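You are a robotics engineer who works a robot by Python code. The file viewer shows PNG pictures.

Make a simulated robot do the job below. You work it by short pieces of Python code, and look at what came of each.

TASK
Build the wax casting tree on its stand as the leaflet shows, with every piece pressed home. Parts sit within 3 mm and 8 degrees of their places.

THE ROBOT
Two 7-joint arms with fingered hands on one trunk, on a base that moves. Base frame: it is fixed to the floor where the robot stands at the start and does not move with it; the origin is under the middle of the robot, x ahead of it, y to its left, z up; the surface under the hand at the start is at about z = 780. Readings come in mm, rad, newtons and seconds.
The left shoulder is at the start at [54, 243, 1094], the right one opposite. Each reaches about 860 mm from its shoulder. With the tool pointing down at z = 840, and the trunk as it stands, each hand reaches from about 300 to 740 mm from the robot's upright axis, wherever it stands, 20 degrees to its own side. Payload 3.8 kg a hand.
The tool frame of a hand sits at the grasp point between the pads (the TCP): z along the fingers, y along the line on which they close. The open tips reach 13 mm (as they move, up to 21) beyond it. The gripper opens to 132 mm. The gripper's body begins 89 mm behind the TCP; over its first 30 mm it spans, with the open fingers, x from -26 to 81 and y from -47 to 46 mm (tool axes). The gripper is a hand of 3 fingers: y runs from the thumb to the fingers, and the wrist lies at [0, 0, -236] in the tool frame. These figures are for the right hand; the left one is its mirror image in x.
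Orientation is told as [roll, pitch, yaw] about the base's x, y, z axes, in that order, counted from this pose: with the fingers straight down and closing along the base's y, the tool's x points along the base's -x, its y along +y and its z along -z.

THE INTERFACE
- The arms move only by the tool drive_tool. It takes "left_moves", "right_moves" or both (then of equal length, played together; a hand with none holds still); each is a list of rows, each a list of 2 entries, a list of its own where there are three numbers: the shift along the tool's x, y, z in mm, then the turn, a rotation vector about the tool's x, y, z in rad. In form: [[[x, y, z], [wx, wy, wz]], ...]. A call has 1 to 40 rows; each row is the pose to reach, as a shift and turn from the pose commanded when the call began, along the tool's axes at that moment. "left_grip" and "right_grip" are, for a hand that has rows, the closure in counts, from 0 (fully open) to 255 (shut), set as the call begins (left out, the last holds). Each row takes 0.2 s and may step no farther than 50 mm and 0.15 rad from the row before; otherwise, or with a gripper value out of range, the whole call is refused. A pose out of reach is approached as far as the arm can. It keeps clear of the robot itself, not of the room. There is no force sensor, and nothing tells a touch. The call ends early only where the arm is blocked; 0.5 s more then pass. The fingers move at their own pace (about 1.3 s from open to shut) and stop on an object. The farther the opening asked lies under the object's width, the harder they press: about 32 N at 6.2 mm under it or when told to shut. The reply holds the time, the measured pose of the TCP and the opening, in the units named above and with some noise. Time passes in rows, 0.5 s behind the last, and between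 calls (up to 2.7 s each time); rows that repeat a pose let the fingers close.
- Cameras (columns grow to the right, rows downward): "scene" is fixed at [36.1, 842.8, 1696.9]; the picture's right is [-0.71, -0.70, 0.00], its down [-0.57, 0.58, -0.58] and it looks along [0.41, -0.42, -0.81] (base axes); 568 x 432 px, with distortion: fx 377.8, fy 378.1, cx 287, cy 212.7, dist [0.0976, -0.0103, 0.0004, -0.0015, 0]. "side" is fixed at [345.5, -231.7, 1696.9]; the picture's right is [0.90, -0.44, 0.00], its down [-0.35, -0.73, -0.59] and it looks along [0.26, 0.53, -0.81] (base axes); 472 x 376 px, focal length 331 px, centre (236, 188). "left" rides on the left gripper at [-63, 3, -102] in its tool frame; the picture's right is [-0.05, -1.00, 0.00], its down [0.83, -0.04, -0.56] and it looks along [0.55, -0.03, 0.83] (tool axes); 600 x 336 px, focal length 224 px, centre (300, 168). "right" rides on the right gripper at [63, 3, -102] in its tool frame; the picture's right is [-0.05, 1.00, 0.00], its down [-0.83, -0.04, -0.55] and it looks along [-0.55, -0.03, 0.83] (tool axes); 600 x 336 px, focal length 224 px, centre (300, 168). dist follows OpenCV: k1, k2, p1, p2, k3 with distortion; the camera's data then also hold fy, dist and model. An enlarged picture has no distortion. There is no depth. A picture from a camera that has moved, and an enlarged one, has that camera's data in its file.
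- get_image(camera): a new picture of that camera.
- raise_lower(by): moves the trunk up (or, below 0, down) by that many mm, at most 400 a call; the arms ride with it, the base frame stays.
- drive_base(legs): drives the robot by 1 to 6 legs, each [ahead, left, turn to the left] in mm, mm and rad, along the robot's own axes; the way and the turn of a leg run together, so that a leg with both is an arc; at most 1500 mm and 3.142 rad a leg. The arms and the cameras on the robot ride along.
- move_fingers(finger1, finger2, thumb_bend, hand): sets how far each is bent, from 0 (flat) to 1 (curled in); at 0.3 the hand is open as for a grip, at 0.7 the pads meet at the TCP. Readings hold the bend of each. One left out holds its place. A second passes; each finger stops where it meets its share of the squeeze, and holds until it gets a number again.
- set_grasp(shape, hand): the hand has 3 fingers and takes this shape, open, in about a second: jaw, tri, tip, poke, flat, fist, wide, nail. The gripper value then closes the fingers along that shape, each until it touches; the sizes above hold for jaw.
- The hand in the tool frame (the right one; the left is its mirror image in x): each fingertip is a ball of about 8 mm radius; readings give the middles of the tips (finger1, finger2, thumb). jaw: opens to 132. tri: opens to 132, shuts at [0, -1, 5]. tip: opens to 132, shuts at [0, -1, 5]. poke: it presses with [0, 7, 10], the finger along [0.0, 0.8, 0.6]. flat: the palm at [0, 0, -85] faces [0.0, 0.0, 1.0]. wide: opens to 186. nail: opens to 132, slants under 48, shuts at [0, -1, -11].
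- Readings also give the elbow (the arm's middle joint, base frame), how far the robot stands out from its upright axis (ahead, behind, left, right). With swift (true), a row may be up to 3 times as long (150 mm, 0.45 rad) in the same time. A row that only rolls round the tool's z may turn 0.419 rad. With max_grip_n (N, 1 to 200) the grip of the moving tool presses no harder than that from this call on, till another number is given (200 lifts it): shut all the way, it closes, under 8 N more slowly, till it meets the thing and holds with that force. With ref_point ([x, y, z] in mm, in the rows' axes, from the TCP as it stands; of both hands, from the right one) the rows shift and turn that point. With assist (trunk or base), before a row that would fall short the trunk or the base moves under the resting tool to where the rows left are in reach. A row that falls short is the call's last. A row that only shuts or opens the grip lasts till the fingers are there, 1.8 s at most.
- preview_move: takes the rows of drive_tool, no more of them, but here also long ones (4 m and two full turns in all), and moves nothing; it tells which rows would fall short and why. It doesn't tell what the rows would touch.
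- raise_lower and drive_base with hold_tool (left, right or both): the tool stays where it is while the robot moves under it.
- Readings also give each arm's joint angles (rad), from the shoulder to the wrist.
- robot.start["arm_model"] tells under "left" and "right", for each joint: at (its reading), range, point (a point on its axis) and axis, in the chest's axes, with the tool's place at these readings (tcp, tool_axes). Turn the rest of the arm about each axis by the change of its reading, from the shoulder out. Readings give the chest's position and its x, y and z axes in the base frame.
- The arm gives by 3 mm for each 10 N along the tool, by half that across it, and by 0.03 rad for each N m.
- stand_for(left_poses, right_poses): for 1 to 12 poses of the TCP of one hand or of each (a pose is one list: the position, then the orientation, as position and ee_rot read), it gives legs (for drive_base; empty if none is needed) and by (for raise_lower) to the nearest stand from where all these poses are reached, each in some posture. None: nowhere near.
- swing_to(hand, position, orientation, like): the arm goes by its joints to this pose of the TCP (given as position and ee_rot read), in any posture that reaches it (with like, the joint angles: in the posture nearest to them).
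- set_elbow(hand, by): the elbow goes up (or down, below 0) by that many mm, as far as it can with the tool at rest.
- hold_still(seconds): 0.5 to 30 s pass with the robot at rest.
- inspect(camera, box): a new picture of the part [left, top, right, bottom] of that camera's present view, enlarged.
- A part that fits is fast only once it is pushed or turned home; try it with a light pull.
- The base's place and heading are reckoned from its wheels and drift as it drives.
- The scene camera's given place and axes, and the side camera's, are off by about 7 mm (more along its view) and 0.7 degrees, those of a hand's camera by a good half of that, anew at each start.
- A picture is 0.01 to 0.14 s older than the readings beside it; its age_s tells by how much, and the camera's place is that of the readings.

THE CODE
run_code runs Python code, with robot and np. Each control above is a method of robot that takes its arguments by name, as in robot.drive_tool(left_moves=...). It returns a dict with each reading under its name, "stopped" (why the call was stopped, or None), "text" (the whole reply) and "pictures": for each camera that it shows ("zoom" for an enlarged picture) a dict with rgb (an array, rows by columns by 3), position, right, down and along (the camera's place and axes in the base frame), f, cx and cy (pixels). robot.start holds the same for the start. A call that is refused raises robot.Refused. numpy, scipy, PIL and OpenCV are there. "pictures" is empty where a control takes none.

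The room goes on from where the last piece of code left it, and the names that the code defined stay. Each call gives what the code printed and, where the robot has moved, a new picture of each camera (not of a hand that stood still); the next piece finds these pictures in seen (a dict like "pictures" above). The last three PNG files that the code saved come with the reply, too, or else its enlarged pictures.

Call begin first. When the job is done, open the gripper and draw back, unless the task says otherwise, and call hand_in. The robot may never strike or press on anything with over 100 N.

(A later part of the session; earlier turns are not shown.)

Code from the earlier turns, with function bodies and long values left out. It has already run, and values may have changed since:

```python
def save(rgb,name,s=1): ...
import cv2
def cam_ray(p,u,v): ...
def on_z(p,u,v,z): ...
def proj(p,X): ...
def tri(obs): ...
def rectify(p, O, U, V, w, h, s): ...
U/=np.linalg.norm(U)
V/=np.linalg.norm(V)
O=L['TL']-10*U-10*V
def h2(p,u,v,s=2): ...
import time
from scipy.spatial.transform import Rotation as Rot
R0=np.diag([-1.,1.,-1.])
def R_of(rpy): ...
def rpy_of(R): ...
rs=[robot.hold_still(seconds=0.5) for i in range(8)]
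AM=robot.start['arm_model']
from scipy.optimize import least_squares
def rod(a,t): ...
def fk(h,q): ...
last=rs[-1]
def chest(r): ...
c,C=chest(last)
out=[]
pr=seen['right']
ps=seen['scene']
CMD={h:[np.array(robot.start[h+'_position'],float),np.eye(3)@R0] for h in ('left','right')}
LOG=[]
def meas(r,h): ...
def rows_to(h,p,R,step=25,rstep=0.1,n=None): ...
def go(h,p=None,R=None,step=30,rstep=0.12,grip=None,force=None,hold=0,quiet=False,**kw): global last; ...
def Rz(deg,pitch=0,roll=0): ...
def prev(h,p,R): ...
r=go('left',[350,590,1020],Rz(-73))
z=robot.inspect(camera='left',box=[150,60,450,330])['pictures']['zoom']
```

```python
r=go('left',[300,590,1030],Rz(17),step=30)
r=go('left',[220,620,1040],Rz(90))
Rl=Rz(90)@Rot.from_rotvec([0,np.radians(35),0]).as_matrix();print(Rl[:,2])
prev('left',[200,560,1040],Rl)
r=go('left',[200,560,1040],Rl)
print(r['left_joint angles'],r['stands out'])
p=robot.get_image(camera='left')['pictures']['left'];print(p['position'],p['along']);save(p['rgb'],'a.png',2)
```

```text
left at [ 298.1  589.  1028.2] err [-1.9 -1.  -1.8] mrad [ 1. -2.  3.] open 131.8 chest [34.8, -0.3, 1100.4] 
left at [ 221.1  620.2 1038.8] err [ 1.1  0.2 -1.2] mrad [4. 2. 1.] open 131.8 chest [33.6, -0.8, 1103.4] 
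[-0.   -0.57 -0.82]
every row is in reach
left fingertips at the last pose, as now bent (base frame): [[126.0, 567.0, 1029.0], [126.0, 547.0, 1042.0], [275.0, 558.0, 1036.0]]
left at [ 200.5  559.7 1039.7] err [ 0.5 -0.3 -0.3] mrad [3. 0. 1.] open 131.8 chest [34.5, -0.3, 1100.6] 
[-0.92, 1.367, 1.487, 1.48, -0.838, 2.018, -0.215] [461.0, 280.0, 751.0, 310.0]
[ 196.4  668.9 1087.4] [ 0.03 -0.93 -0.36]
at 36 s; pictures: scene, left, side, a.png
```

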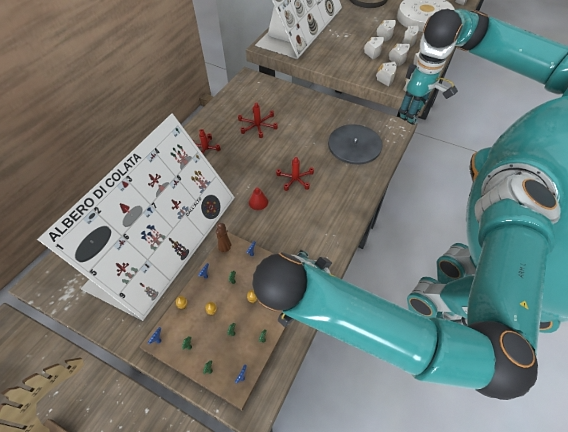

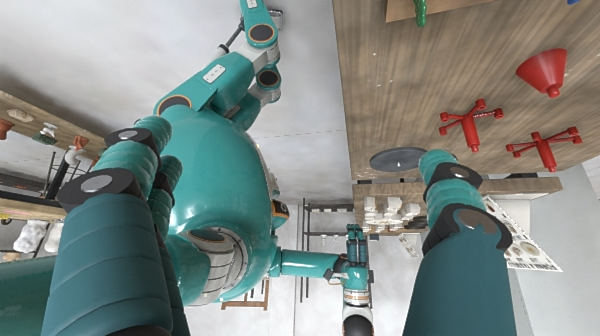

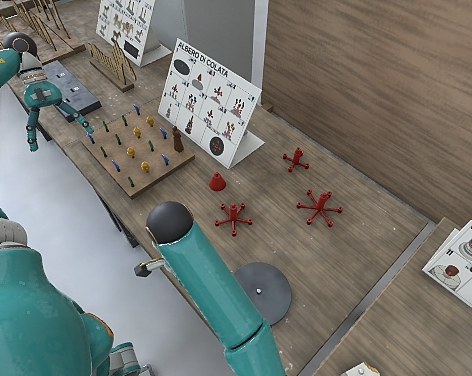

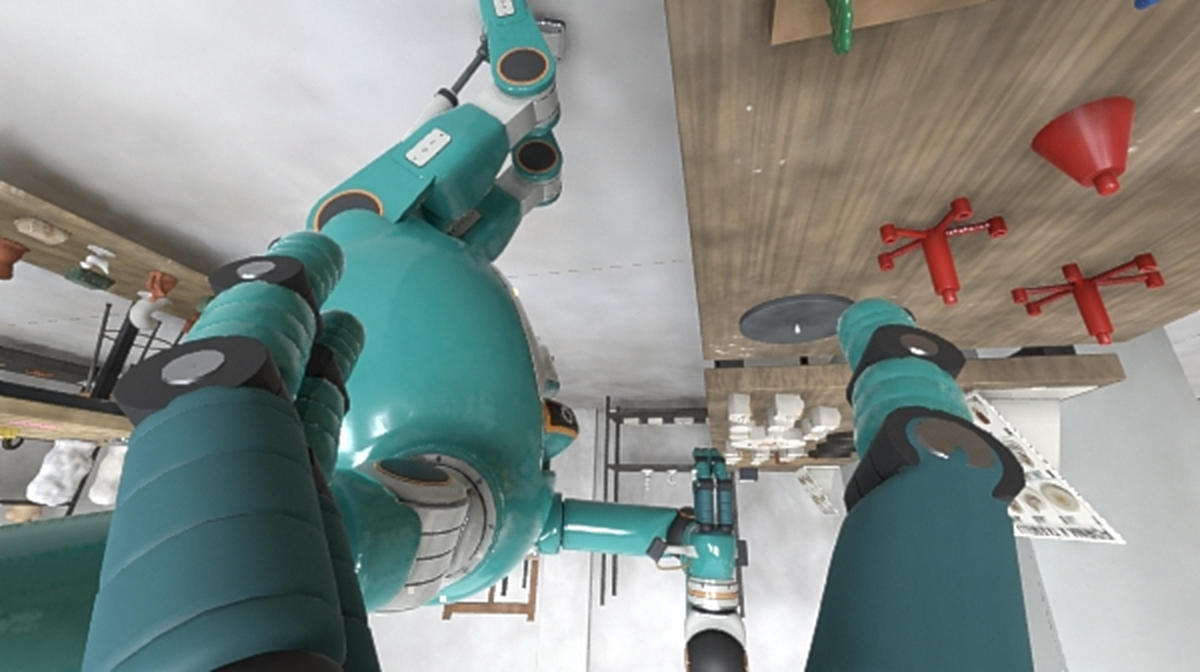

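```python
TH=np.radians(16.6);eD=np.array([np.cos(TH),np.sin(TH),0]);eT=np.array([-np.sin(TH),np.cos(TH),0]);eZ=np.array([0,0,1.])
def dt(p): return np.array([np.dot(p[:2],eD[:2]),np.dot(p[:2],eT[:2])])
def W(d,t,z): return d*eD+t*eT+z*eZ
c0,C0=chest(rs[-1])
def chest_at(d,t,hd,dz=0):
    Q=Rot.from_euler('z',hd,degrees=True).as_matrix()
    return W(d,t,0)+Q@np.array([36,0,1103.4+dz]),Q@C0
def ik(h,p,R,cC,q0s=None,nrand=4,seed=0):
    c,C=cC;pl=C.T@(np.array(p,float)-c);Rl=C.T@R;rg=np.array(AM[h]['range']);mid=rg.mean(1);half=(rg[:,1]-rg[:,0])/2
    def f(q):
        pp,RR,_=fk(h,q)
        return np.r_[(pp-pl),200*Rot.from_matrix(RR@Rl.T).as_rotvec(),1.0*((q-mid)/half)**5]
    rng=np.random.default_rng(seed);best=None
    q0s=list(q0s or [])+[np.clip(AM[h]['at'],rg[:,0]+.01,rg[:,1]-.01)]+[mid+half*rng.uniform(-.7,.7,7) for i in range(nrand)]
    for q0 in q0s:
        s=least_squares(f,np.clip(q0,rg[:,0]+.001,rg[:,1]-.001),bounds=(rg[:,0],rg[:,1]),max_nfev=40)
        if best is None or s.cost<best.cost: best=s
    q=best.x
    return q,np.linalg.norm(best.fun[:6]),np.min(np.minimum(q-rg[:,0],rg[:,1]-q))
t0=time.time()
for (d,t,hd) in [(150,60,16.6),(170,100,0),(150,150,-15),(170,30,16.6)]:
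    cC=chest_at(d,t,hd);print('base',d,t,hd)
    for name,p,yw in [('b4',[440,852,835],107),('g1',[320,510,835],107),('b5',[243,770,835],107),('leaf',[553,-53,905],17),('leaf',[553,-53,905],107),('leaf',[553,-53,905],-73),('acorn',[545,-33,1070],17),('acorn',[545,-33,1070],107),('t4',[533,9,1080],17)]:
        q,e,m=ik('left',p,Rz(yw),cC,nrand=1);print('  ',name,yw,q,round(e,1),round(m,2))
print(time.time()-t0)
```

```text
base 150 60 16.6
   b4 107 [ 1.58  1.51 -1.5   0.87 -1.21  1.34 -0.31] 0.0 0.67
   g1 107 [-0.54  1.91  0.7   2.42 -1.58  1.17  0.97] 0.0 0.09
   b5 107 [ 1.16  2.19 -1.43  1.79 -1.11  0.93 -0.2 ] 0.0 0.38
   leaf 17 [ 1.01 -0.4  -0.85  1.77  2.86  2.01 -0.5 ] 139.8 0.0
   leaf 107 [ 2.36 -0.11 -1.52  0.97 -1.2   1.41  1.53] 0.0 0.3
   leaf -73 [ 2.31 -0.11 -1.44  0.96  1.85 -1.46  1.54] 0.0 0.29
   acorn 17 [ 1.29 -0.4  -0.72  1.87  2.86  2.01 -0.52] 195.9 0.0
   acorn 107 [ 2.62  0.02 -1.4   0.88 -1.01  1.65  1.45] 0.0 0.35
   t4 17 [ 1.25 -0.4  -0.66  1.94  2.86  2.01 -0.6 ] 196.4 0.0
base 170 100 0
   b4 107 [ 0.96  2.05 -1.35  1.34 -0.87  1.02 -0.3 ] 0.0 0.51
   g1 107 [-1.15  1.53  1.14  2.51 -1.55  1.18  0.94] 34.5 0.0
   b5 107 [-0.77  0.89  1.12  1.97 -1.7   1.62 -0.07] 0.0 0.38
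   leaf 17 [ 1.09 -0.4  -0.59  1.68  2.86  2.01 -0.42] 112.8 0.0
   leaf 107 [ 2.3   0.14 -1.55  1.19 -1.23  1.38  1.78] 0.0 0.54
   leaf -73 [ 2.26  0.14 -1.5   1.19  1.85 -1.42  1.79] 0.0 0.54
   acorn 17 [ 1.37 -0.4  -0.46  1.76  2.86  2.01 -0.45] 179.5 0.0
   acorn 107 [ 2.56  0.26 -1.45  1.11 -1.01  1.61  1.7 ] 0.0 0.39
   t4 17 [-0.57  2.57  1.57  2.1  -1.01  0.9   0.15] 172.7 0.0
base 150 150 -15
   b4 107 [ 0.64  2.25 -1.59  1.48 -0.28  0.77 -0.64] 0.0 0.31
   g1 107 [-1.15  1.27  1.06  2.51 -1.5   1.21  0.91] 57.0 0.0
   b5 107 [-0.16  2.4  -1.65  2.08  1.08  0.71 -2.1 ] 0.0 0.17
   leaf 17 [ 1.96 -0.4   0.62  0.56  2.69  2.01 -0.45] 45.8 0.0
   leaf 107 [ 2.25  0.35 -1.61  1.21 -1.22  1.38  1.84] 0.0 0.63
   leaf -73 [ 2.21  0.35 -1.55  1.21  1.86 -1.42  1.86] 0.0 0.59
   acorn 17 [ 2.5  -0.13  2.57  0.03  1.04  2.01 -0.35] 46.0 0.0
   acorn 107 [ 2.52  0.44 -1.58  1.14 -0.99  1.6   1.76] 0.0 0.41
   t4 17 [ 2.97 -0.4   2.55  1.15  1.13  1.79 -0.99] 24.4 0.0
base 170 30 16.6
   b4 107 [ 1.52  1.53 -1.47  0.8  -1.19  1.35 -0.4 ] 0.0 0.66
   g1 107 [-0.51  1.7   0.7   2.44 -1.62  1.31  0.85] 0.1 0.07
   b5 107 [ 1.09  2.21 -1.45  1.72 -1.01  0.9  -0.36] 0.0 0.36
   leaf 17 [ 0.92 -0.4  -0.86  1.84  2.86  2.01 -0.53] 128.9 0.0
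   leaf 107 [ 2.34  0.02 -1.49  1.23 -1.25  1.39  1.67] 0.0 0.42
   leaf -73 [ 2.31  0.01 -1.45  1.23  1.85 -1.42  1.68] 0.0 0.41
   acorn 17 [ 1.18 -0.4  -0.75  1.99  2.86  2.01 -0.53] 197.0 0.0
   acorn 107 [ 2.58  0.15 -1.34  1.15 -1.04  1.62  1.59] 0.0 0.38
   t4 17 [-0.51  2.57  1.57  2.19 -0.96  0.81 -0.04] 191.8 0.0
6.333393335342407
at 36 s; pictures: none, as the robot has not moved
```

```python
for yw in (17,60,107):
    y=np.radians(yw)
    print(yw,robot.stand_for(left_poses=[[877,373,845,0,0,y],[877,373,900,0,0,y]])['text'].replace('\n',' '))
for yw in (17,-30,-73):
    y=np.radians(yw)
    print(yw,robot.stand_for(right_poses=[[839,171,855,0,0,y],[839,171,900,0,0,y]])['text'].replace('\n',' '))
    print(yw,robot.stand_for(right_poses=[[839,171,855,0,0,y],[533,9,950,0,0,y]],left_poses=[[877,373,845,0,0,0.3],[585,407,845,0,0,0.3]])['text'].replace('\n',' '))
t0=time.time()
for box in ([0,0,200,112],[200,112,400,224],[250,140,350,196]):
    z=robot.inspect(camera='right',box=box)['pictures']['zoom'];print({a:b for a,b in z.items() if a!='rgb'},z['rgb'].shape)
print(time.time()-t0)
p=robot.get_image(camera='right')['pictures']['right'];print({a:b for a,b in p.items() if a!='rgb'})
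print(z['right'].tolist(),z['position'].tolist())
```

```text
17 legs: [[300.0, 150.0, 0.0], [0.0, 0.0, -0.262]] by: 0.0
60 legs: [[300.0, 150.0, 0.0], [0.0, 0.0, -0.262]] by: 0.0
107 legs: [[300.0, 150.0, 0.0], [0.0, 0.0, -0.262]] by: 0.0
17 legs: [[300.0, 225.0, 0.0]] by: 0.0
17 legs: None by: None
-30 legs: [[300.0, 225.0, 0.0]] by: 0.0
-30 legs: None by: None
-73 legs: [[300.0, 225.0, 0.0]] by: 0.0
-73 legs: None by: None
{'position': array([ 307.1,   43.1, 1110.8]), 'right': array([0.05, 1.  , 0.  ]), 'down': array([ 0.83, -0.04,  0.56]), 'along': array([ 0.56, -0.03, -0.83]), 'f': 670.7, 'cx': 900.0, 'cy': 504.0, 'age_s': 0.032} (336, 600, 3)
{'position': array([ 307.1,   43.1, 1110.8]), 'right': array([0.05, 1.  , 0.  ]), 'down': array([ 0.83, -0.04,  0.56]), 'along': array([ 0.56, -0.03, -0.83]), 'f': 670.7, 'cx': 300.0, 'cy': 168.0, 'age_s': 0.032} (336, 600, 3)
{'position': array([ 307.1,   43.1, 1110.8]), 'right': array([0.05, 1.  , 0.  ]), 'down': array([ 0.83, -0.04,  0.56]), 'along': array([ 0.56, -0.03, -0.83]), 'f': 1341.5, 'cx': 300.0, 'cy': 168.0, 'age_s': 0.032} (336, 600, 3)
1.96950101852417
{'position': array([ 307.1,   43.1, 1110.8]), 'right': array([0.05, 1.  , 0.  ]), 'down': array([ 0.83, -0.04,  0.56]), 'along': array([ 0.56, -0.03, -0.83]), 'f': 223.6, 'cx': 300.0, 'cy': 168.0, 'age_s': 0.032}
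[0.0509, 0.9987, 0.0002] [307.1, 43.1, 1110.8]
at 36 s; pictures: scene, side, 074_zoom.png, 075_zoom.png, 076_zoom.png
```

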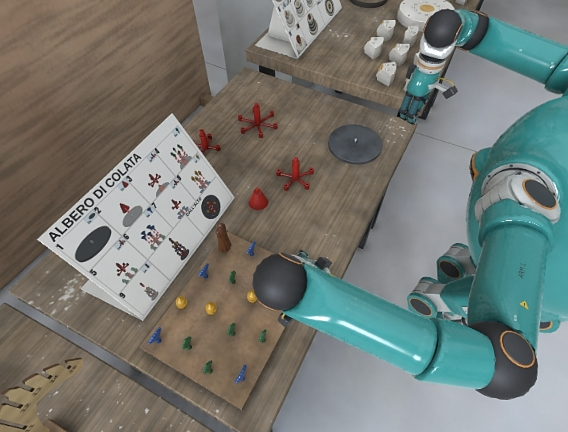

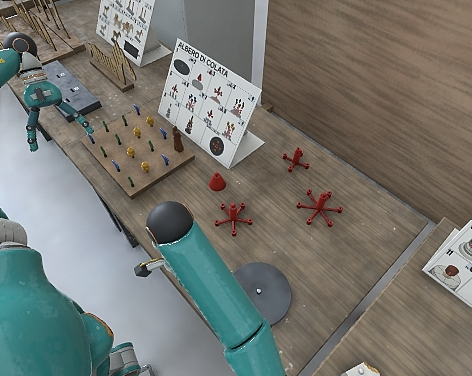

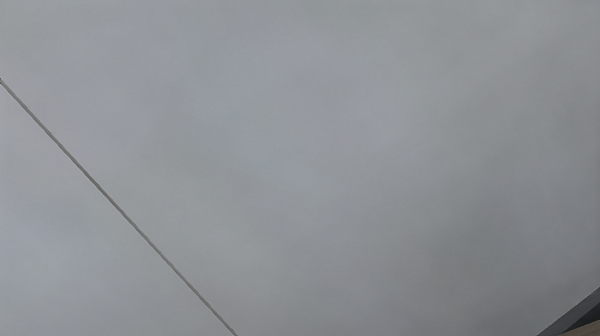

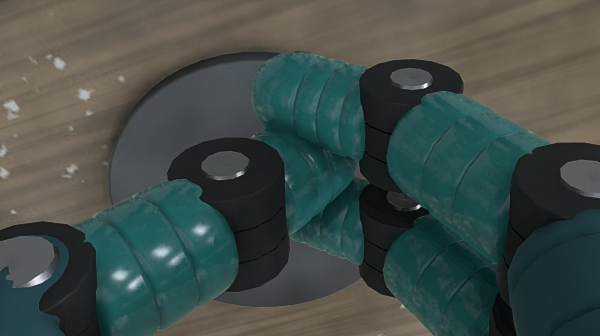

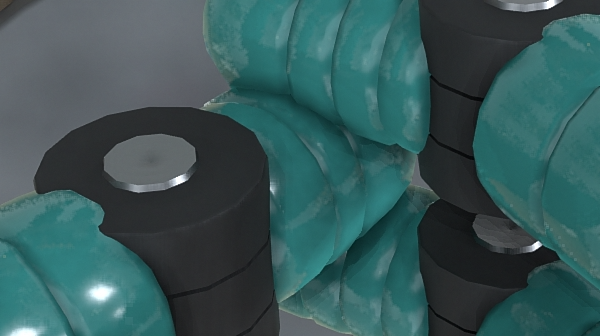

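```python
r=go('left',[230,560,1060],Rz(90),quiet=True)
for by in (-50,-50,100):
    r=robot.raise_lower(by=by)
    print(by,r['chest position'],r['chest axes'],r['left_position'],r['right_position'],r['stands out'],r['trunk travel left (down, up)'],r['robot x, y, heading'],r['stopped'])
r=robot.raise_lower(by=70)
print(r['chest position'],r['chest axes'],r['left_position'],r['right_position'],r['stands out'],r['trunk travel left (down, up)'],r['robot x, y, heading'],r['stopped'])
r=robot.raise_lower(by=-70);last=r
print(r['text'])
```

```text
-50 [46.9, 0.8, 1050.0] [[0.8752, 0.0001, -0.4838], [0.0, 1.0, 0.0001], [0.4838, -0.0001, 0.8752]] [229.8, 559.9, 1009.9] [370.8, 38.9, 959.6] [475.0, 280.0, 647.0, 308.0] [-352.0, 130.0] [-3.1, 1.0, 0.003] None
-50 [56.2, 0.2, 1002.9] [[0.8435, 0.0, -0.5372], [0.0, 1.0, 0.0001], [0.5372, 0.0, 0.8435]] [229.2, 559.7, 961.1] [370.2, 40.2, 909.4] [485.0, 289.0, 647.0, 307.0] [-302.0, 180.0] [-3.1, 1.0, 0.003] None
100 [33.1, 0.4, 1103.5] [[0.9169, -0.0001, -0.3991], [0.0, 1.0, -0.0001], [0.3991, 0.0001, 0.9169]] [230.7, 559.7, 1058.6] [369.4, 41.0, 1007.7] [460.0, 280.0, 647.0, 310.0] [-402.0, 80.0] [-3.1, 1.0, 0.003] None
[-5.3, 0.7, 1174.4] [[0.9836, -0.0001, -0.1804], [0.0001, 1.0, 0.0], [0.1804, 0.0, 0.9836]] [231.5, 559.2, 1128.5] [371.7, 40.1, 1077.8] [434.0, 280.0, 647.0, 315.0] [-472.0, 10.0] [-3.0, 1.0, 0.003] None
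time_s: 45.1
left_position: [229.9, 560.3, 1059.6]
left_ee_rot: [0.0, 0.002, 1.573]
left_opening: 131.8
left_shape: jaw
left_bend: [0.3, 0.3, 0.3]
left_fingertips: [[-12.7, 74.1, 5.0], [13.1, 73.8, 4.8], [-0.7, -75.5, 3.6]]
left_joint angles: [-0.867, 1.408, 1.716, 1.864, -1.276, 2.012, 0.07]
left_elbow: [-36.4, 551.7, 1162.2]
right_position: [368.9, 40.1, 1010.7]
right_ee_rot: [0.0, -0.003, 0.001]
right_opening: 0.0
right_shape: jaw
right_bend: [0.74, 0.74, 0.75]
right_fingertips: [[11.5, -1.7, 1.7], [-11.8, -1.1, 2.4], [-0.3, 1.4, 0.7]]
right_joint angles: [1.93, 0.468, -0.834, 1.847, 1.676, -2.012, 0.236]
right_elbow: [403.0, -227.2, 1116.5]
trunk travel left (down, up): [-402.0, 80.0]
robot x, y, heading: [-3.1, 1.0, 0.003]
stands out: [459.0, 280.0, 648.0, 309.0]
chest position: [34.1, -0.1, 1103.4]
chest axes: [[0.9162, 0.0001, -0.4007], [0.0, 1.0, 0.0001], [0.4007, 0.0, 0.9162]]
at 45 s; pictures: scene, left, side
```

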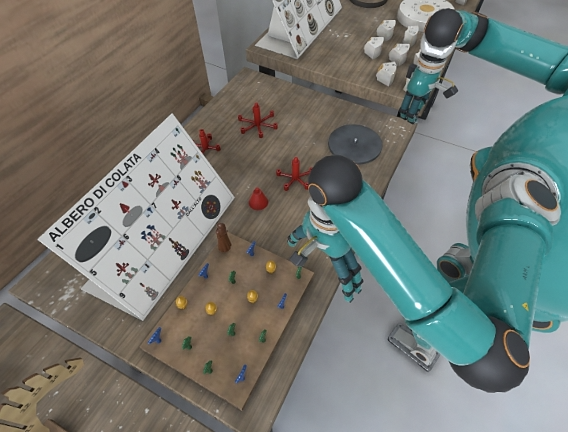

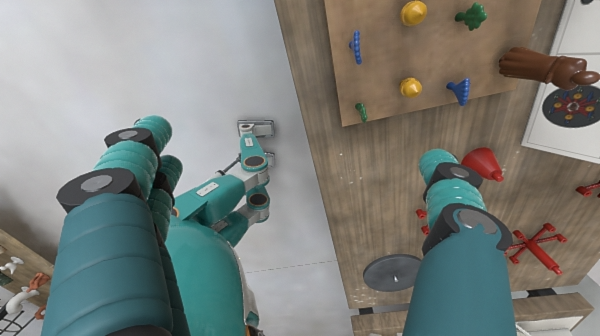

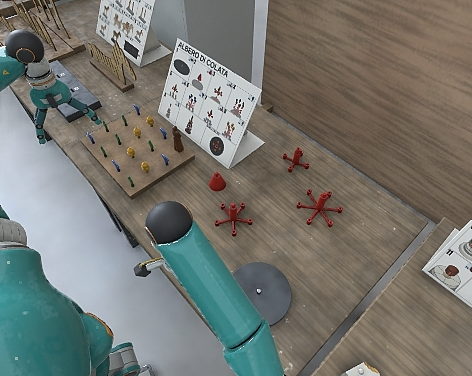

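```python
r=go('left',[320,400,1050],Rz(45),quiet=True)
r=go('right',grip=0,quiet=True)
def sync():
    for h in ('left','right'):
        CMD[h]=list(meas(last,h))
def base_to(d,t,hd=None):
    global last
    x,y,a=last['robot x, y, heading'];legs=[]
    if hd is not None and abs(np.radians(hd)-a)>0.01:
        legs.append([0,0,np.radians(hd)-a]);a=np.radians(hd)
    v=W(d,t,0)[:2]-np.array([x,y]);legs.append([v[0]*np.cos(a)+v[1]*np.sin(a),-v[0]*np.sin(a)+v[1]*np.cos(a),0])
    r=robot.drive_base(legs=[[float(q) for q in l] for l in legs]);last=r;sync()
    print(r['stopped'],r['robot x, y, heading'],dt(r['robot x, y, heading']),r['left_position'],r['right_position'])
    return r
r=base_to(170,200,16.6)
```

```text
None [108.1, 228.8, 0.299] [168.96 188.38] [300.9, 707.4, 1049.6] [451.3, 377.5, 1009.7]
at 52 s; pictures: scene, right, left, side
```

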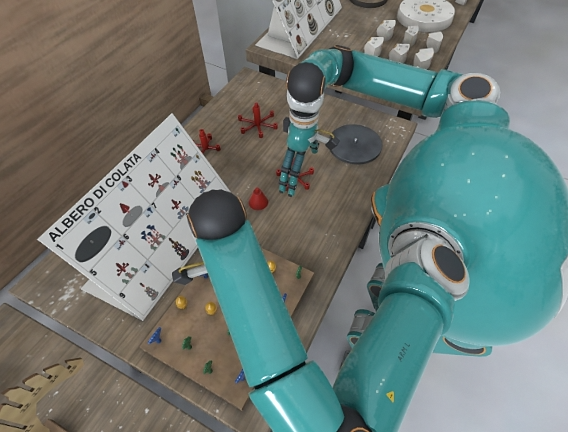

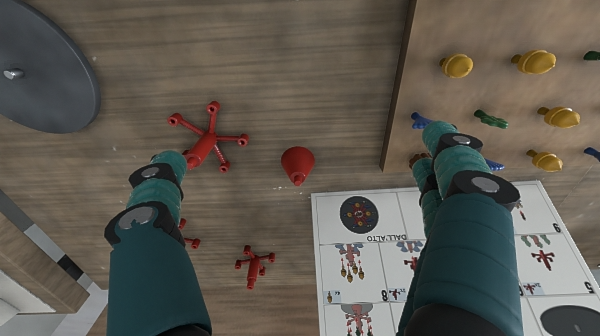

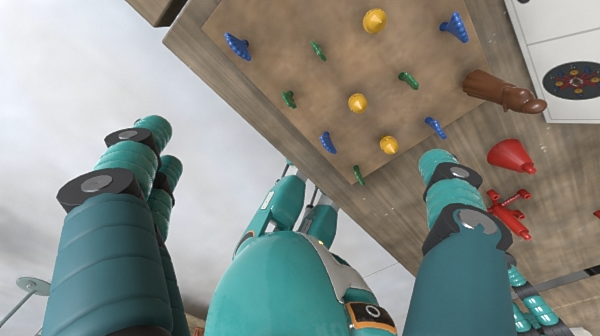

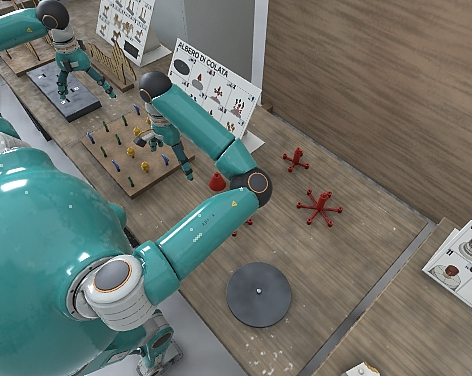

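```python
r=base_to(225,195)
r=go('right',W(660,265,960),Rz(17))
def zoom(cam,box): return robot.inspect(camera=cam,box=[int(b) for b in box])['pictures']['zoom']
def zoom_at(cam,pic,X,s=6):
    u,v=proj(pic,X)[0];H,Wd=pic['rgb'].shape[:2];w,h=int(round(Wd/s)),int(round(H/s))
    x0=int(np.clip(round(u-w/2),0,Wd-w));y0=int(np.clip(round(v-h/2),0,H-h))
    return zoom(cam,[x0,y0,x0+w,y0+h])
def pic(cam): return robot.get_image(camera=cam)['pictures'][cam]
p=pic('right')
z=zoom_at('right',p,O+341*U+271*V,4.2);im,m=rectify(z,O+290*U+215*V,U,V,105,105,9);save(im,'a.png')
z=zoom_at('right',p,O+330*U+175*V,3);save(z['rgb'][::-1,::-1],'b.png',2)
```

```text
None [159.6, 252.2, 0.298] [225.   196.09] [350.7, 728.5, 1050.5] [503.6, 398.6, 1009.9]
right at [558.7 443.1 959.4] err [ 1.91  0.59 -0.6 ] mrad [ 2. -2.  3.] open 131.5 chest [194.3, 261.7, 1100.7]
at 55 s; pictures: scene, right, left, side, a.png, b.png
```

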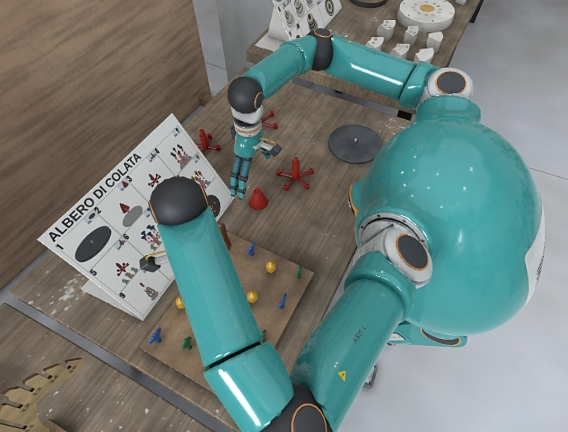

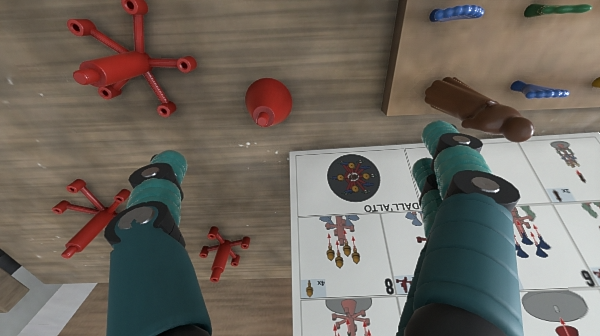

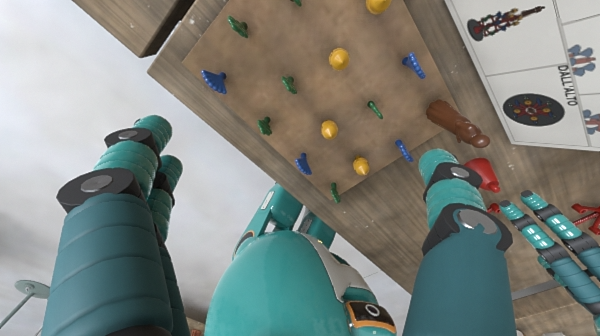

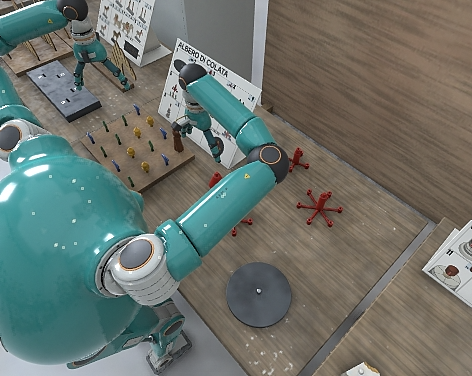

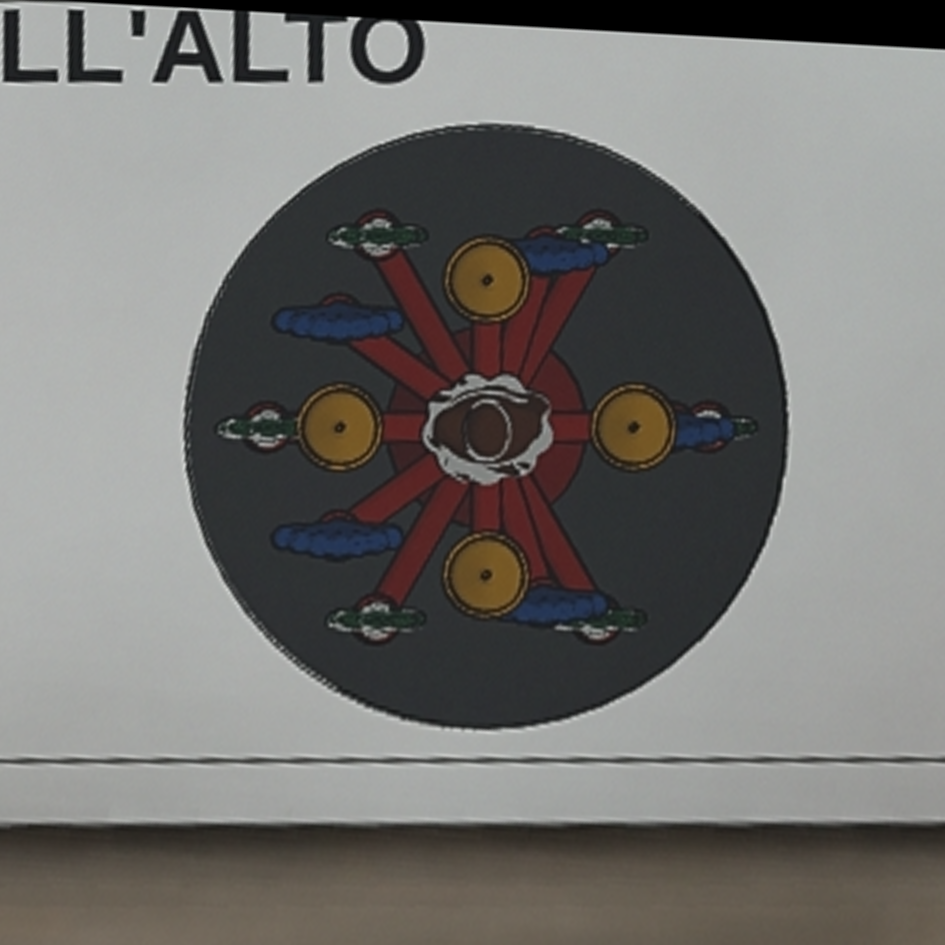

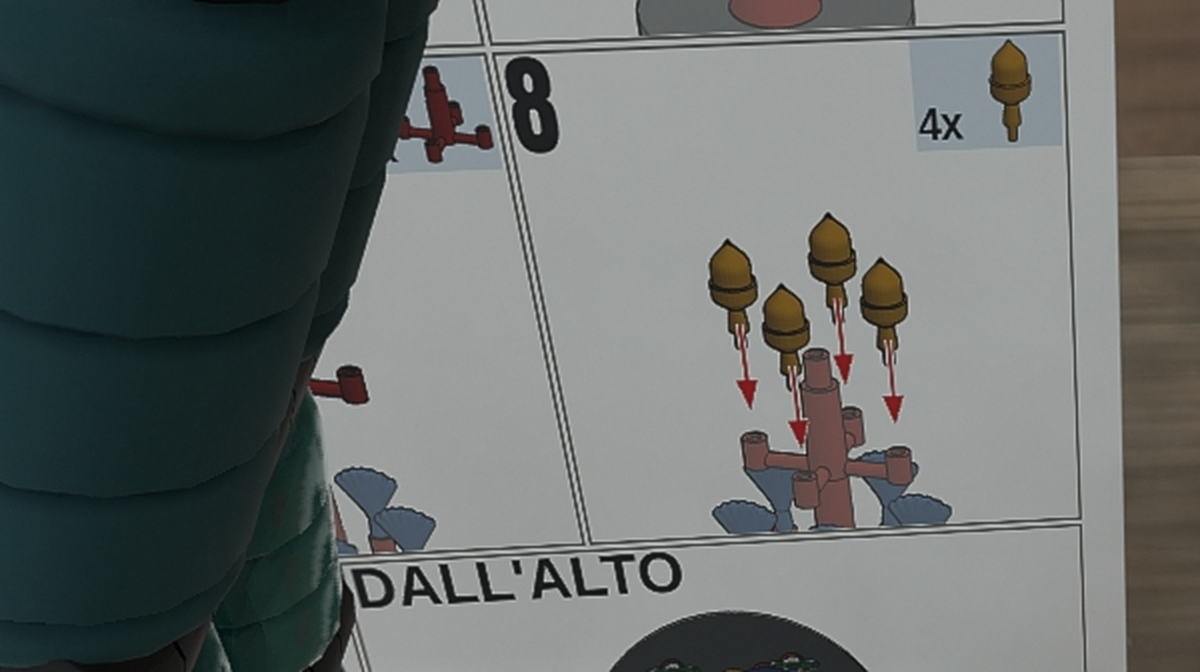

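```python
def mosaic(cam,s=2):
    w,h=600//s,336//s;rows=[];first=None
    for j in range(s):
        row=[]
        for i in range(s):
            z=zoom(cam,[i*w,j*h,(i+1)*w,(j+1)*h]);row.append(z['rgb'])
            if first is None: first=dict(z)
        rows.append(np.hstack(row))
    first['rgb']=np.vstack(rows);return first
def reach_ok(h,p,R):
    r=robot.preview_move(**{h+'_moves':rows_to(h,p,R,n=10)});return 'every row is in reach' in r['text']
CAL={'left':[],'right':[]}
def cal_shot(h,p,R):
    if not reach_ok(h,p,R): print('skip',p);return
    r=go(h,p,R,hold=2);m=mosaic(h,2)
    CAL[h].append(dict(pic=m,cmd=(CMD[h][0].copy(),CMD[h][1].copy()),meas=meas(r,h),q=r[h+'_joint angles'],chest=chest(r)))
def Rt(yaw,ty=0,tx=0): return Rz(yaw)@Rot.from_rotvec(np.radians([tx,ty,0])).as_matrix()
t0=time.time()
for d,t,z,yw,ty,tx in [(560,120,960,17,0,0),(560,0,960,17,25,0),(520,60,1000,17,-15,0),(600,-40,950,62,0,0),(660,-60,960,107,0,0),(660,20,960,107,22,0),(640,20,960,62,10,20),(620,60,960,17,10,-20),(620,150,950,-28,0,0),(660,120,960,-73,0,0),(640,80,960,-73,22,0),(600,60,1010,-28,20,0)]:
    cal_shot('right',W(d,t,z),Rt(yw,ty,tx))
print(time.time()-t0)
save(np.vstack([np.hstack([cv2.resize(c['pic']['rgb'],(400,224),interpolation=cv2.INTER_AREA) for c in CAL['right'][i:i+3]]) for i in range(0,len(CAL['right'])-2,3)]),'a.png')
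```

```text
right at [502.3 276.1 958.8] err [-0.08  1.12 -1.2 ] mrad [ 2. -1.  3.] open 131.5 chest [194.2, 262.9, 1102.3] 
right at [536.6 160.7 959.6] err [-0.06  0.71 -0.4 ] mrad [ 3. -1. -4.] open 131.5 chest [194.0, 262.8, 1102.3] 
skip [ 481.19  206.06 1000.  ]
right at [585.5 134.  949.2] err [-0.92  0.92 -0.8 ] mrad [ 2.  1. -3.] open 131.5 chest [194.2, 262.7, 1102.2] 
right at [650.4 132.7 960. ] err [0.77 1.65 0.  ] mrad [ 0. -1.  2.] open 131.5 chest [195.6, 261.0, 1100.6] 
right at [627.2 207.9 959.6] err [ 0.42  0.18 -0.4 ] mrad [-4. -1. -1.] open 131.5 chest [195.1, 261.0, 1101.1] 
right at [607.3 201.5 959.2] err [-0.31 -0.51 -0.8 ] mrad [ 1. -7. -5.] open 131.5 chest [193.5, 262.4, 1104.9] 
right at [579.  234.6 962. ] err [ 1.98 -0.03  2.  ] mrad [-2.  0. -3.] open 131.5 chest [193.8, 262.5, 1104.4] 
right at [552.9 321.2 949.2] err [ 1.59  0.32 -0.8 ] mrad [-1. -3. -6.] open 131.5 chest [194.5, 261.9, 1102.7] 
right at [598.6 303.3 959.5] err [ 0.39 -0.25 -0.5 ] mrad [-1. -1. -4.] open 131.5 chest [193.2, 262.1, 1104.1] 
right at [591.7 259.4 960.4] err [ 1.23 -0.11  0.4 ] mrad [-1. -0. -3.] open 131.5 chest [193.2, 261.8, 1104.1] 
right at [ 558.5  229.4 1010.7] err [0.65 0.49 0.7 ] mrad [3. 3. 0.] open 131.5 chest [193.1, 261.9, 1104.6] 
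33.02672076225281
at 76 s; pictures: scene, right, side, a.png
```

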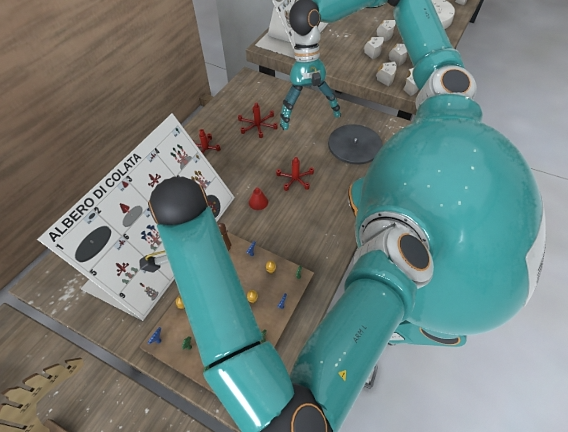

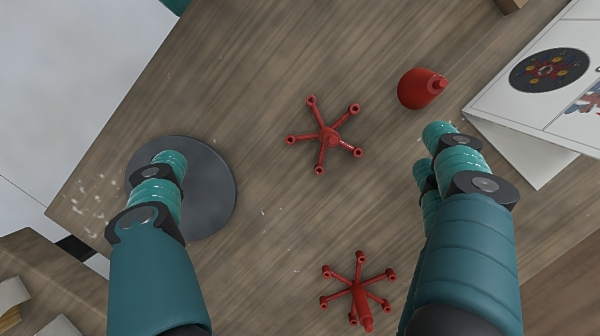

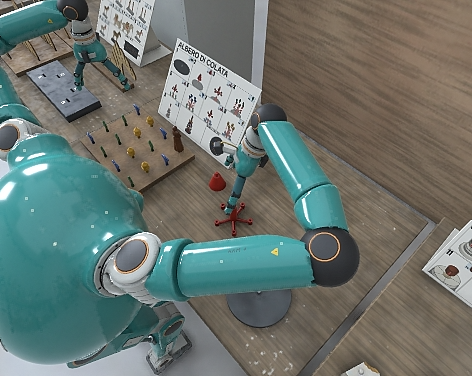

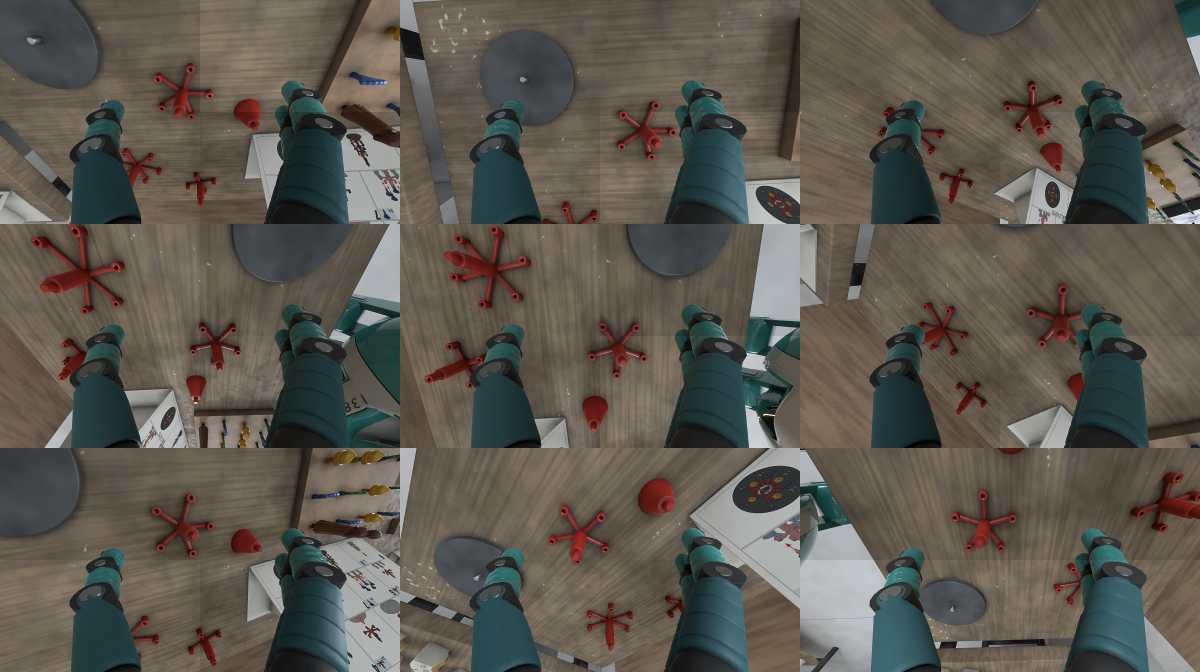

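```python
from scipy.sparse import lil_matrix
def camR(p): 
    M=np.array([p['right'],p['down'],p['along']]).T;u,_,vt=np.linalg.svd(M);return u@vt
def with_pose(p,c,R):
    q=dict(p);q['position']=np.array(c);q['right'],q['down'],q['along']=R[:,0],R[:,1],R[:,2];return q
def warp(p,O_,U_,V_,w,h,s,interp=cv2.INTER_LINEAR):
    xs,ys=np.meshgrid((np.arange(int(w*s))+.5)/s,(np.arange(int(h*s))+.5)/s)
    X=O_+xs[...,None]*U_+ys[...,None]*V_
    uv=(proj(p,X.reshape(-1,3))-.5).reshape(xs.shape+(2,)).astype(np.float32)
    im=cv2.remap(np.ascontiguousarray(p['rgb']),uv[...,0],uv[...,1],interp)
    H,Wd=p['rgb'].shape[:2];dep=(X-p['position'])@p['along']
    m=(uv[...,0]>1)&(uv[...,0]<Wd-2)&(uv[...,1]>1)&(uv[...,1]<H-2)&(dep>0)
    return im,m,X
OO=W(370,-300,0);SS=1.5
def ortho(p,z0):
    im,m,X=warp(p,OO+z0*eZ,eD,eT,560,650,SS)
    f=cv2.GaussianBlur(im.astype(np.float32),(0,0),1.5);r,g,b=f[...,0],f[...,1],f[...,2]
    wood=(r>g*1.0)&(r<g*1.45)&(g>b*1.03)&(r>45)
    dist=np.linalg.norm(X-p['position'],axis=2);m&=(dist<520)
    wood=cv2.morphologyEx(wood.astype(np.uint8),cv2.MORPH_CLOSE,np.ones((9,9),np.uint8))
    m=cv2.erode((m&(wood>0)).astype(np.uint8),np.ones((13,13),np.uint8))>0
    gr=np.log(im.astype(np.float32).mean(2)+5);mf=m.astype(np.float32)
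    hp=cv2.GaussianBlur(gr,(0,0),1.0)-cv2.GaussianBlur(gr*mf,(0,0),5)/(cv2.GaussianBlur(mf,(0,0),5)+1e-3)
    return np.where(m,hp,0).astype(np.float32),m
def match_views(pics,z0,rad):
    ors=[ortho(p,z0) for p in pics];tracks=[];hw=22
    Hh,Ww=ors[0][0].shape
    for y in range(hw+rad+1,Hh-hw-rad-1,30):
        for x in range(hw+rad+1,Ww-hw-rad-1,30):
            X=OO+z0*eZ+(x+.5)/SS*eD+(y+.5)/SS*eT
            vs=[i for i,(a,m) in enumerate(ors) if m[y-hw:y+hw+1,x-hw:x+hw+1].all()]
            if len(vs)<2: continue
            vs.sort(key=lambda i:np.linalg.norm(pics[i]['position']-X));i0=vs[0]
            T=ors[i0][0][y-hw:y+hw+1,x-hw:x+hw+1];tr=[(i0,proj(pics[i0],X)[0])]
            for i in vs[1:]:
                c=cv2.matchTemplate(ors[i][0][y-hw-rad:y+hw+rad+1,x-hw-rad:x+hw+rad+1],T,cv2.TM_CCOEFF_NORMED)
                j,k=np.unravel_index(c.argmax(),c.shape)
                if c.max()<0.7 or min(j,k)<1 or max(j,k)>2*rad-1: continue
                g=np.array([c[j,k+1]-c[j,k-1],c[j+1,k]-c[j-1,k]])/2
                Hs=np.array([[c[j,k+1]-2*c[j,k]+c[j,k-1],0],[0,c[j+1,k]-2*c[j,k]+c[j-1,k]]]);Hs[0,1]=Hs[1,0]=(c[j+1,k+1]+c[j-1,k-1]-c[j+1,k-1]-c[j-1,k+1])/4
                if np.linalg.eigvalsh(-Hs)[0]<0.025: continue
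                dd=-np.linalg.solve(Hs,g)
                if np.abs(dd).max()>1: continue
                tr.append((i,proj(pics[i],X+(k-rad+dd[0])/SS*eD+(j-rad+dd[1])/SS*eT)[0]))
            if len(tr)>1: tracks.append((X,tr))
    return tracks
NOM={}
for h in ('left','right'):
    p=robot.start['pictures'][h];pt,Rr=meas(robot.start,h);NOM[h]=[Rr.T@(p['position']-pt),Rr.T@camR(p)]
HE={h:[NOM[h][0].copy(),NOM[h][1].copy()] for h in NOM}
print(NOM)
def ba(views,tracks,z0,sp=0.7,sr=0.002,key='meas',fitf=False):
    n=len(views);hs=sorted(set(v['h'] for v in views));nh=len(hs)
    ob=np.array([(k,i,*uv) for k,(X,tr) in enumerate(tracks) for i,uv in tr]);K=ob[:,0].astype(int);I=ob[:,1].astype(int)
    f=views[0]['pic']['f'];cx=views[0]['pic']['cx'];cy=views[0]['pic']['cy']
    P0=np.array([v[key][0] for v in views]);R0s=np.array([v[key][1] for v in views]);hi=np.array([hs.index(v['h']) for v in views])
    def unpack(x):
        he=x[:7*nh].reshape(nh,7);z=x[7*nh];dv=x[7*nh+1:7*nh+1+6*n].reshape(n,6);pts=x[7*nh+1+6*n:].reshape(-1,2)
        tc=np.array([NOM[h][0] for h in hs])+he[:,:3];Rc=np.array([NOM[h][1] for h in hs])@Rot.from_rotvec(he[:,3:6]/300).as_matrix()
        P=P0+dv[:,:3];Rr=Rot.from_rotvec(dv[:,3:]/300).as_matrix()@R0s
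        return he,z,dv,pts,tc,Rc,P+np.einsum('nij,nj->ni',Rr,tc[hi]),Rr@Rc[hi]
    def res(x):
        he,z,dv,pts,tc,Rc,Cc,Rw=unpack(x)
        X=np.c_[pts,np.full(len(pts),z)][K]-Cc[I];c=np.einsum('nji,nj->ni',Rw[I],X)
        ff=f*(1+he[hi[I],6]/300)
        e=(np.c_[cx+ff*c[:,0]/c[:,2],cy+ff*c[:,1]/c[:,2]]-ob[:,2:])/0.4
        nr=np.linalg.norm(e,axis=1,keepdims=True)+1e-9;e=e*np.sqrt(4*np.log1p(nr**2/4))/nr
        return np.r_[e.ravel(),(dv[:,:3]/sp).ravel(),(dv[:,3:]/300/sr).ravel(),(he/np.array([5,5,5,3,3,3,3 if fitf else .01])).ravel()]
    x=np.r_[np.concatenate([np.r_[HE[h][0]-NOM[h][0],300*Rot.from_matrix(NOM[h][1].T@HE[h][1]).as_rotvec(),0] for h in hs]),z0,np.concatenate([v.get('dv',np.zeros(6)) for v in views]),np.array([t[0][:2] for t in tracks]).ravel()]
    ng=7*nh+1+6*n
    import scipy.sparse as sps, scipy.sparse.linalg as spl
    lam=1e-3;r0=res(x);m2=2*len(ob)
    for it in range(40):
        Jg=np.empty((len(r0),ng))
        for j in range(ng):
            xx=x.copy();xx[j]+=1e-4;Jg[:,j]=(res(xx)-r0)/1e-4
        rows=[];cols=[];vals=[]
        for a in (0,1):
            xx=x.copy();xx[ng+a::2]+=1e-4;d=(res(xx)-r0)[:m2]/1e-4
            rows.append(np.arange(m2));cols.append(np.repeat(2*K+a,2));vals.append(d)
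        J=sps.hstack([sps.csr_matrix(Jg),sps.csr_matrix((np.concatenate(vals),(np.concatenate(rows),np.concatenate(cols))),shape=(len(r0),len(x)-ng))]).tocsc()
        A=(J.T@J).toarray();g=J.T@r0
        while True:
            dx=-np.linalg.solve(A+lam*np.eye(len(x)),g);r1=res(x+dx)
            if r1@r1<r0@r0 or lam>1e6: break
            lam*=10
        done=r0@r0-r1@r1<1e-2;x=x+dx;r0=r1;lam=max(lam/10,1e-6)
        if done: break
    he,z,dv,pts,tc,Rc,Cc,Rw=unpack(x);sd=np.sqrt(np.diag(np.linalg.inv(A)))[:7*nh+1]
    print('it',it,'obs',len(ob),'med px',np.median(np.linalg.norm(r0[:m2].reshape(-1,2),axis=1))*.4,'z',z,'he',he,'sd',sd,'dv rms',np.sqrt((dv**2).mean(0)))
    return dict(z=z,dv=dv,tc=tc,Rc=Rc,Cc=Cc,Rw=Rw,hs=hs)
t0=time.time()
views=CAL['right']
for v in views: v['h']='right'
pics=[v['pic'] for v in views];z0=780
for rad in (16,8,4):
    tr=match_views(pics,z0,rad);print(len(tr),np.bincount([i for X,t in tr for i,_ in t]))
    S=ba(views,tr,z0);z0=S['z']
    for i,v in enumerate(views): v['dv']=S['dv'][i]
    HE['right']=[S['tc'][0],S['Rc'][0]]
    pics=[with_pose(v['pic'],S['Cc'][i],S['Rw'][i]) for i,v in enumerate(views)]
print(S['dv'],time.time()-t0)
```

```text
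{'left': [array([ -62.61,    2.67, -103.2 ]), array([[-0.05,  0.83,  0.55],
       [-1.  , -0.04, -0.03],
       [ 0.  , -0.55,  0.83]])], 'right': [array([  62.5 ,    1.84, -101.43]), array([[-0.05, -0.83, -0.55],
       [ 1.  , -0.04, -0.03],
       [ 0.  , -0.55,  0.83]])]}
69 [22 37 45 38 32 40 26 33 31 43 28]
it 30 obs 375 med px 0.05958620243036655 z 779.1552032854381 he [[ 3.81  0.33 -2.    0.67  1.32 -0.58 -0.  ]] sd [0.78 0.41 1.21 0.21 0.37 0.74 0.01 1.2 ] dv rms [0.38 0.34 0.42 0.24 0.23 0.28]
67 [16 38 42 33 35 38 22 35 27 41 32]
it 2 obs 359 med px 0.037855059152259715 z 779.2890952479797 he [[ 3.77  0.32 -2.03  0.68  1.32 -0.61 -0.  ]] sd [0.77 0.41 1.21 0.21 0.37 0.72 0.01 1.19] dv rms [0.36 0.34 0.42 0.26 0.24 0.3 ]
67 [19 39 45 35 35 40 21 39 31 42 36]
it 1 obs 382 med px 0.0419384538931878 z 779.4265188316152 he [[ 3.69  0.29 -1.96  0.67  1.36 -0.61 -0.  ]] sd [0.76 0.41 1.19 0.21 0.37 0.71 0.01 1.17] dv rms [0.38 0.34 0.42 0.25 0.25 0.3 ]
[[-0.2   0.15  0.12  0.17 -0.14 -0.48]
 [ 0.05 -0.03 -0.51  0.03  0.29  0.21]
 [ 0.12 -0.24  0.03  0.35 -0.29  0.71]
 [-0.26  0.24 -0.48  0.23  0.57 -0.15]
 [-0.02 -0.28  0.22 -0.41 -0.17  0.21]
 [-0.03  0.38  0.43 -0.26 -0.09  0.04]
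 [ 0.2  -0.2  -0.75 -0.31  0.06 -0.04]
 [-0.73 -0.78  0.46 -0.24 -0.16 -0.14]
 [ 0.91  0.02  0.26  0.2   0.28 -0.29]
 [-0.15  0.32 -0.31  0.02 -0.19 -0.22]
 [ 0.13  0.42  0.52  0.25 -0.07  0.11]] 35.44507551193237
at 76 s; pictures: none, as the robot has not moved
```

```python
for i,v in enumerate(views):
    Rtrue=S['Rw'][i]@HE['right'][1].T;ptrue=S['Cc'][i]-Rtrue@HE['right'][0]
    Rp=camR(v['pic'])@NOM['right'][1].T;pp=v['pic']['position']-Rp@np.array([63,3,-102])
    print(i,'meas',v['meas'][0]-ptrue,'cmd',v['cmd'][0]-ptrue,'pic',pp-ptrue,'rot cmd',Rot.from_matrix(v['cmd'][1]@Rtrue.T).as_rotvec()*1000,'rot pic',Rot.from_matrix(Rp@Rtrue.T).as_rotvec()*1000)
for d,t,z,yw,ty,tx in [(640,20,960,-73,50,0),(640,20,960,-73,0,-35),(680,-40,960,17,20,0),(640,0,960,17,10,45)]:
    cal_shot('right',W(d,t,z),Rt(yw,ty,tx))
r=go('right',W(600,-260,980),Rz(17))
print(r['right_joint angles'])
r=go('left',W(520,280,1000),Rz(62))
print(r['left_joint angles'])
```

```text
0 meas [ 0.2  -0.15 -0.12] cmd [ 0.28 -1.26  1.08] pic [ 0.06  0.55 -0.5 ] rot cmd [-3.06  1.78 -1.71] rot pic [-1.6  -1.52 -1.67]
1 meas [-0.05  0.03  0.51] cmd [ 0.01 -0.69  0.91] pic [ 1.11  0.81 -0.54] rot cmd [-3.38  0.49  3.26] rot pic [ 0.07 -0.37 -0.71]
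2 meas [-0.12  0.24 -0.03] cmd [ 0.8  -0.68  0.77] pic [0.37 0.31 0.11] rot cmd [-2.97 -0.33  0.75] rot pic [ 1.7   0.03 -2.86]
3 meas [ 0.26 -0.24  0.48] cmd [-0.5  -1.89  0.48] pic [0.73 0.73 0.4 ] rot cmd [-1.07 -0.96 -1.99] rot pic [ 0.45  0.54 -1.43]
4 meas [ 0.02  0.28 -0.22] cmd [-0.4   0.1   0.18] pic [ 0.33  0.44 -0.09] rot cmd [ 5.22  1.76 -0.19] rot pic [ 0.69 -0.34 -0.16]
5 meas [ 0.03 -0.38 -0.43] cmd [0.35 0.12 0.37] pic [-0.15  0.06  0.54] rot cmd [0.1  6.93 4.54] rot pic [ 2.39  0.58 -1.34]
6 meas [-0.2   0.2   0.75] cmd [-2.18  0.23 -1.25] pic [-0.04  0.72 -0.31] rot cmd [ 2.83 -0.68  3.1 ] rot pic [ 1.33 -0.08 -2.25]
7 meas [ 0.73  0.78 -0.46] cmd [-0.87  0.45  0.34] pic [ 0.34  1.41 -0.33] rot cmd [1.33 3.64 6.76] rot pic [ 3.77 -0.19 -2.21]
8 meas [-0.91 -0.02 -0.26] cmd [-1.3   0.23  0.24] pic [ 0.49  0.89 -0.36] rot cmd [0.02 0.3  4.87] rot pic [ 0.29 -0.72 -0.9 ]
9 meas [ 0.15 -0.32  0.31] cmd [-1.08 -0.21 -0.09] pic [0.31 0.9  0.3 ] rot cmd [0.86 0.92 3.66] rot pic [-2.21  1.32 -2.86]
10 meas [-0.13 -0.42 -0.52] cmd [-0.78 -0.91 -1.22] pic [ 0.72 -0.75 -0.3 ] rot cmd [-3.51 -2.79 -0.71] rot pic [-1.31 -0.29 -1.97]
right at [607.1 201.1 960.7] err [-0.51 -0.91  0.7 ] mrad [-4. -1. -6.] open 131.5 chest [193.0, 262.1, 1104.6] 
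skip [607.61 202.01 960.  ]
right at [663.5 155.4 960.6] err [ 0.41 -0.54  0.6 ] mrad [ 0. -0.  0.] open 131.5 chest [193.1, 261.9, 1104.6] 
right at [614.1 183.2 961.2] err [0.77 0.36 1.2 ] mrad [-2. -1.  3.] open 131.5 chest [195.2, 261.2, 1099.9] 
right at [647.7 -79.4 979.2] err [-1.57 -1.65 -0.8 ] mrad [ 2.  5. -4.] open 131.5 chest [194.1, 261.4, 1103.2] 
[2.546, 2.086, -1.967, 2.012, 1.801, -1.676, -1.157]
left at [ 414.2  445.4 1004.1] err [-4.13 28.51  4.1 ] mrad [-0. -2.  4.] open 131.8 chest [194.0, 261.9, 1103.4] 
[-0.632, 2.564, 1.597, 2.26, -1.009, 1.408, 0.754]
at 88 s; pictures: scene, right, left, side, 180_zoom.png, 181_zoom.png, 182_zoom.png
```

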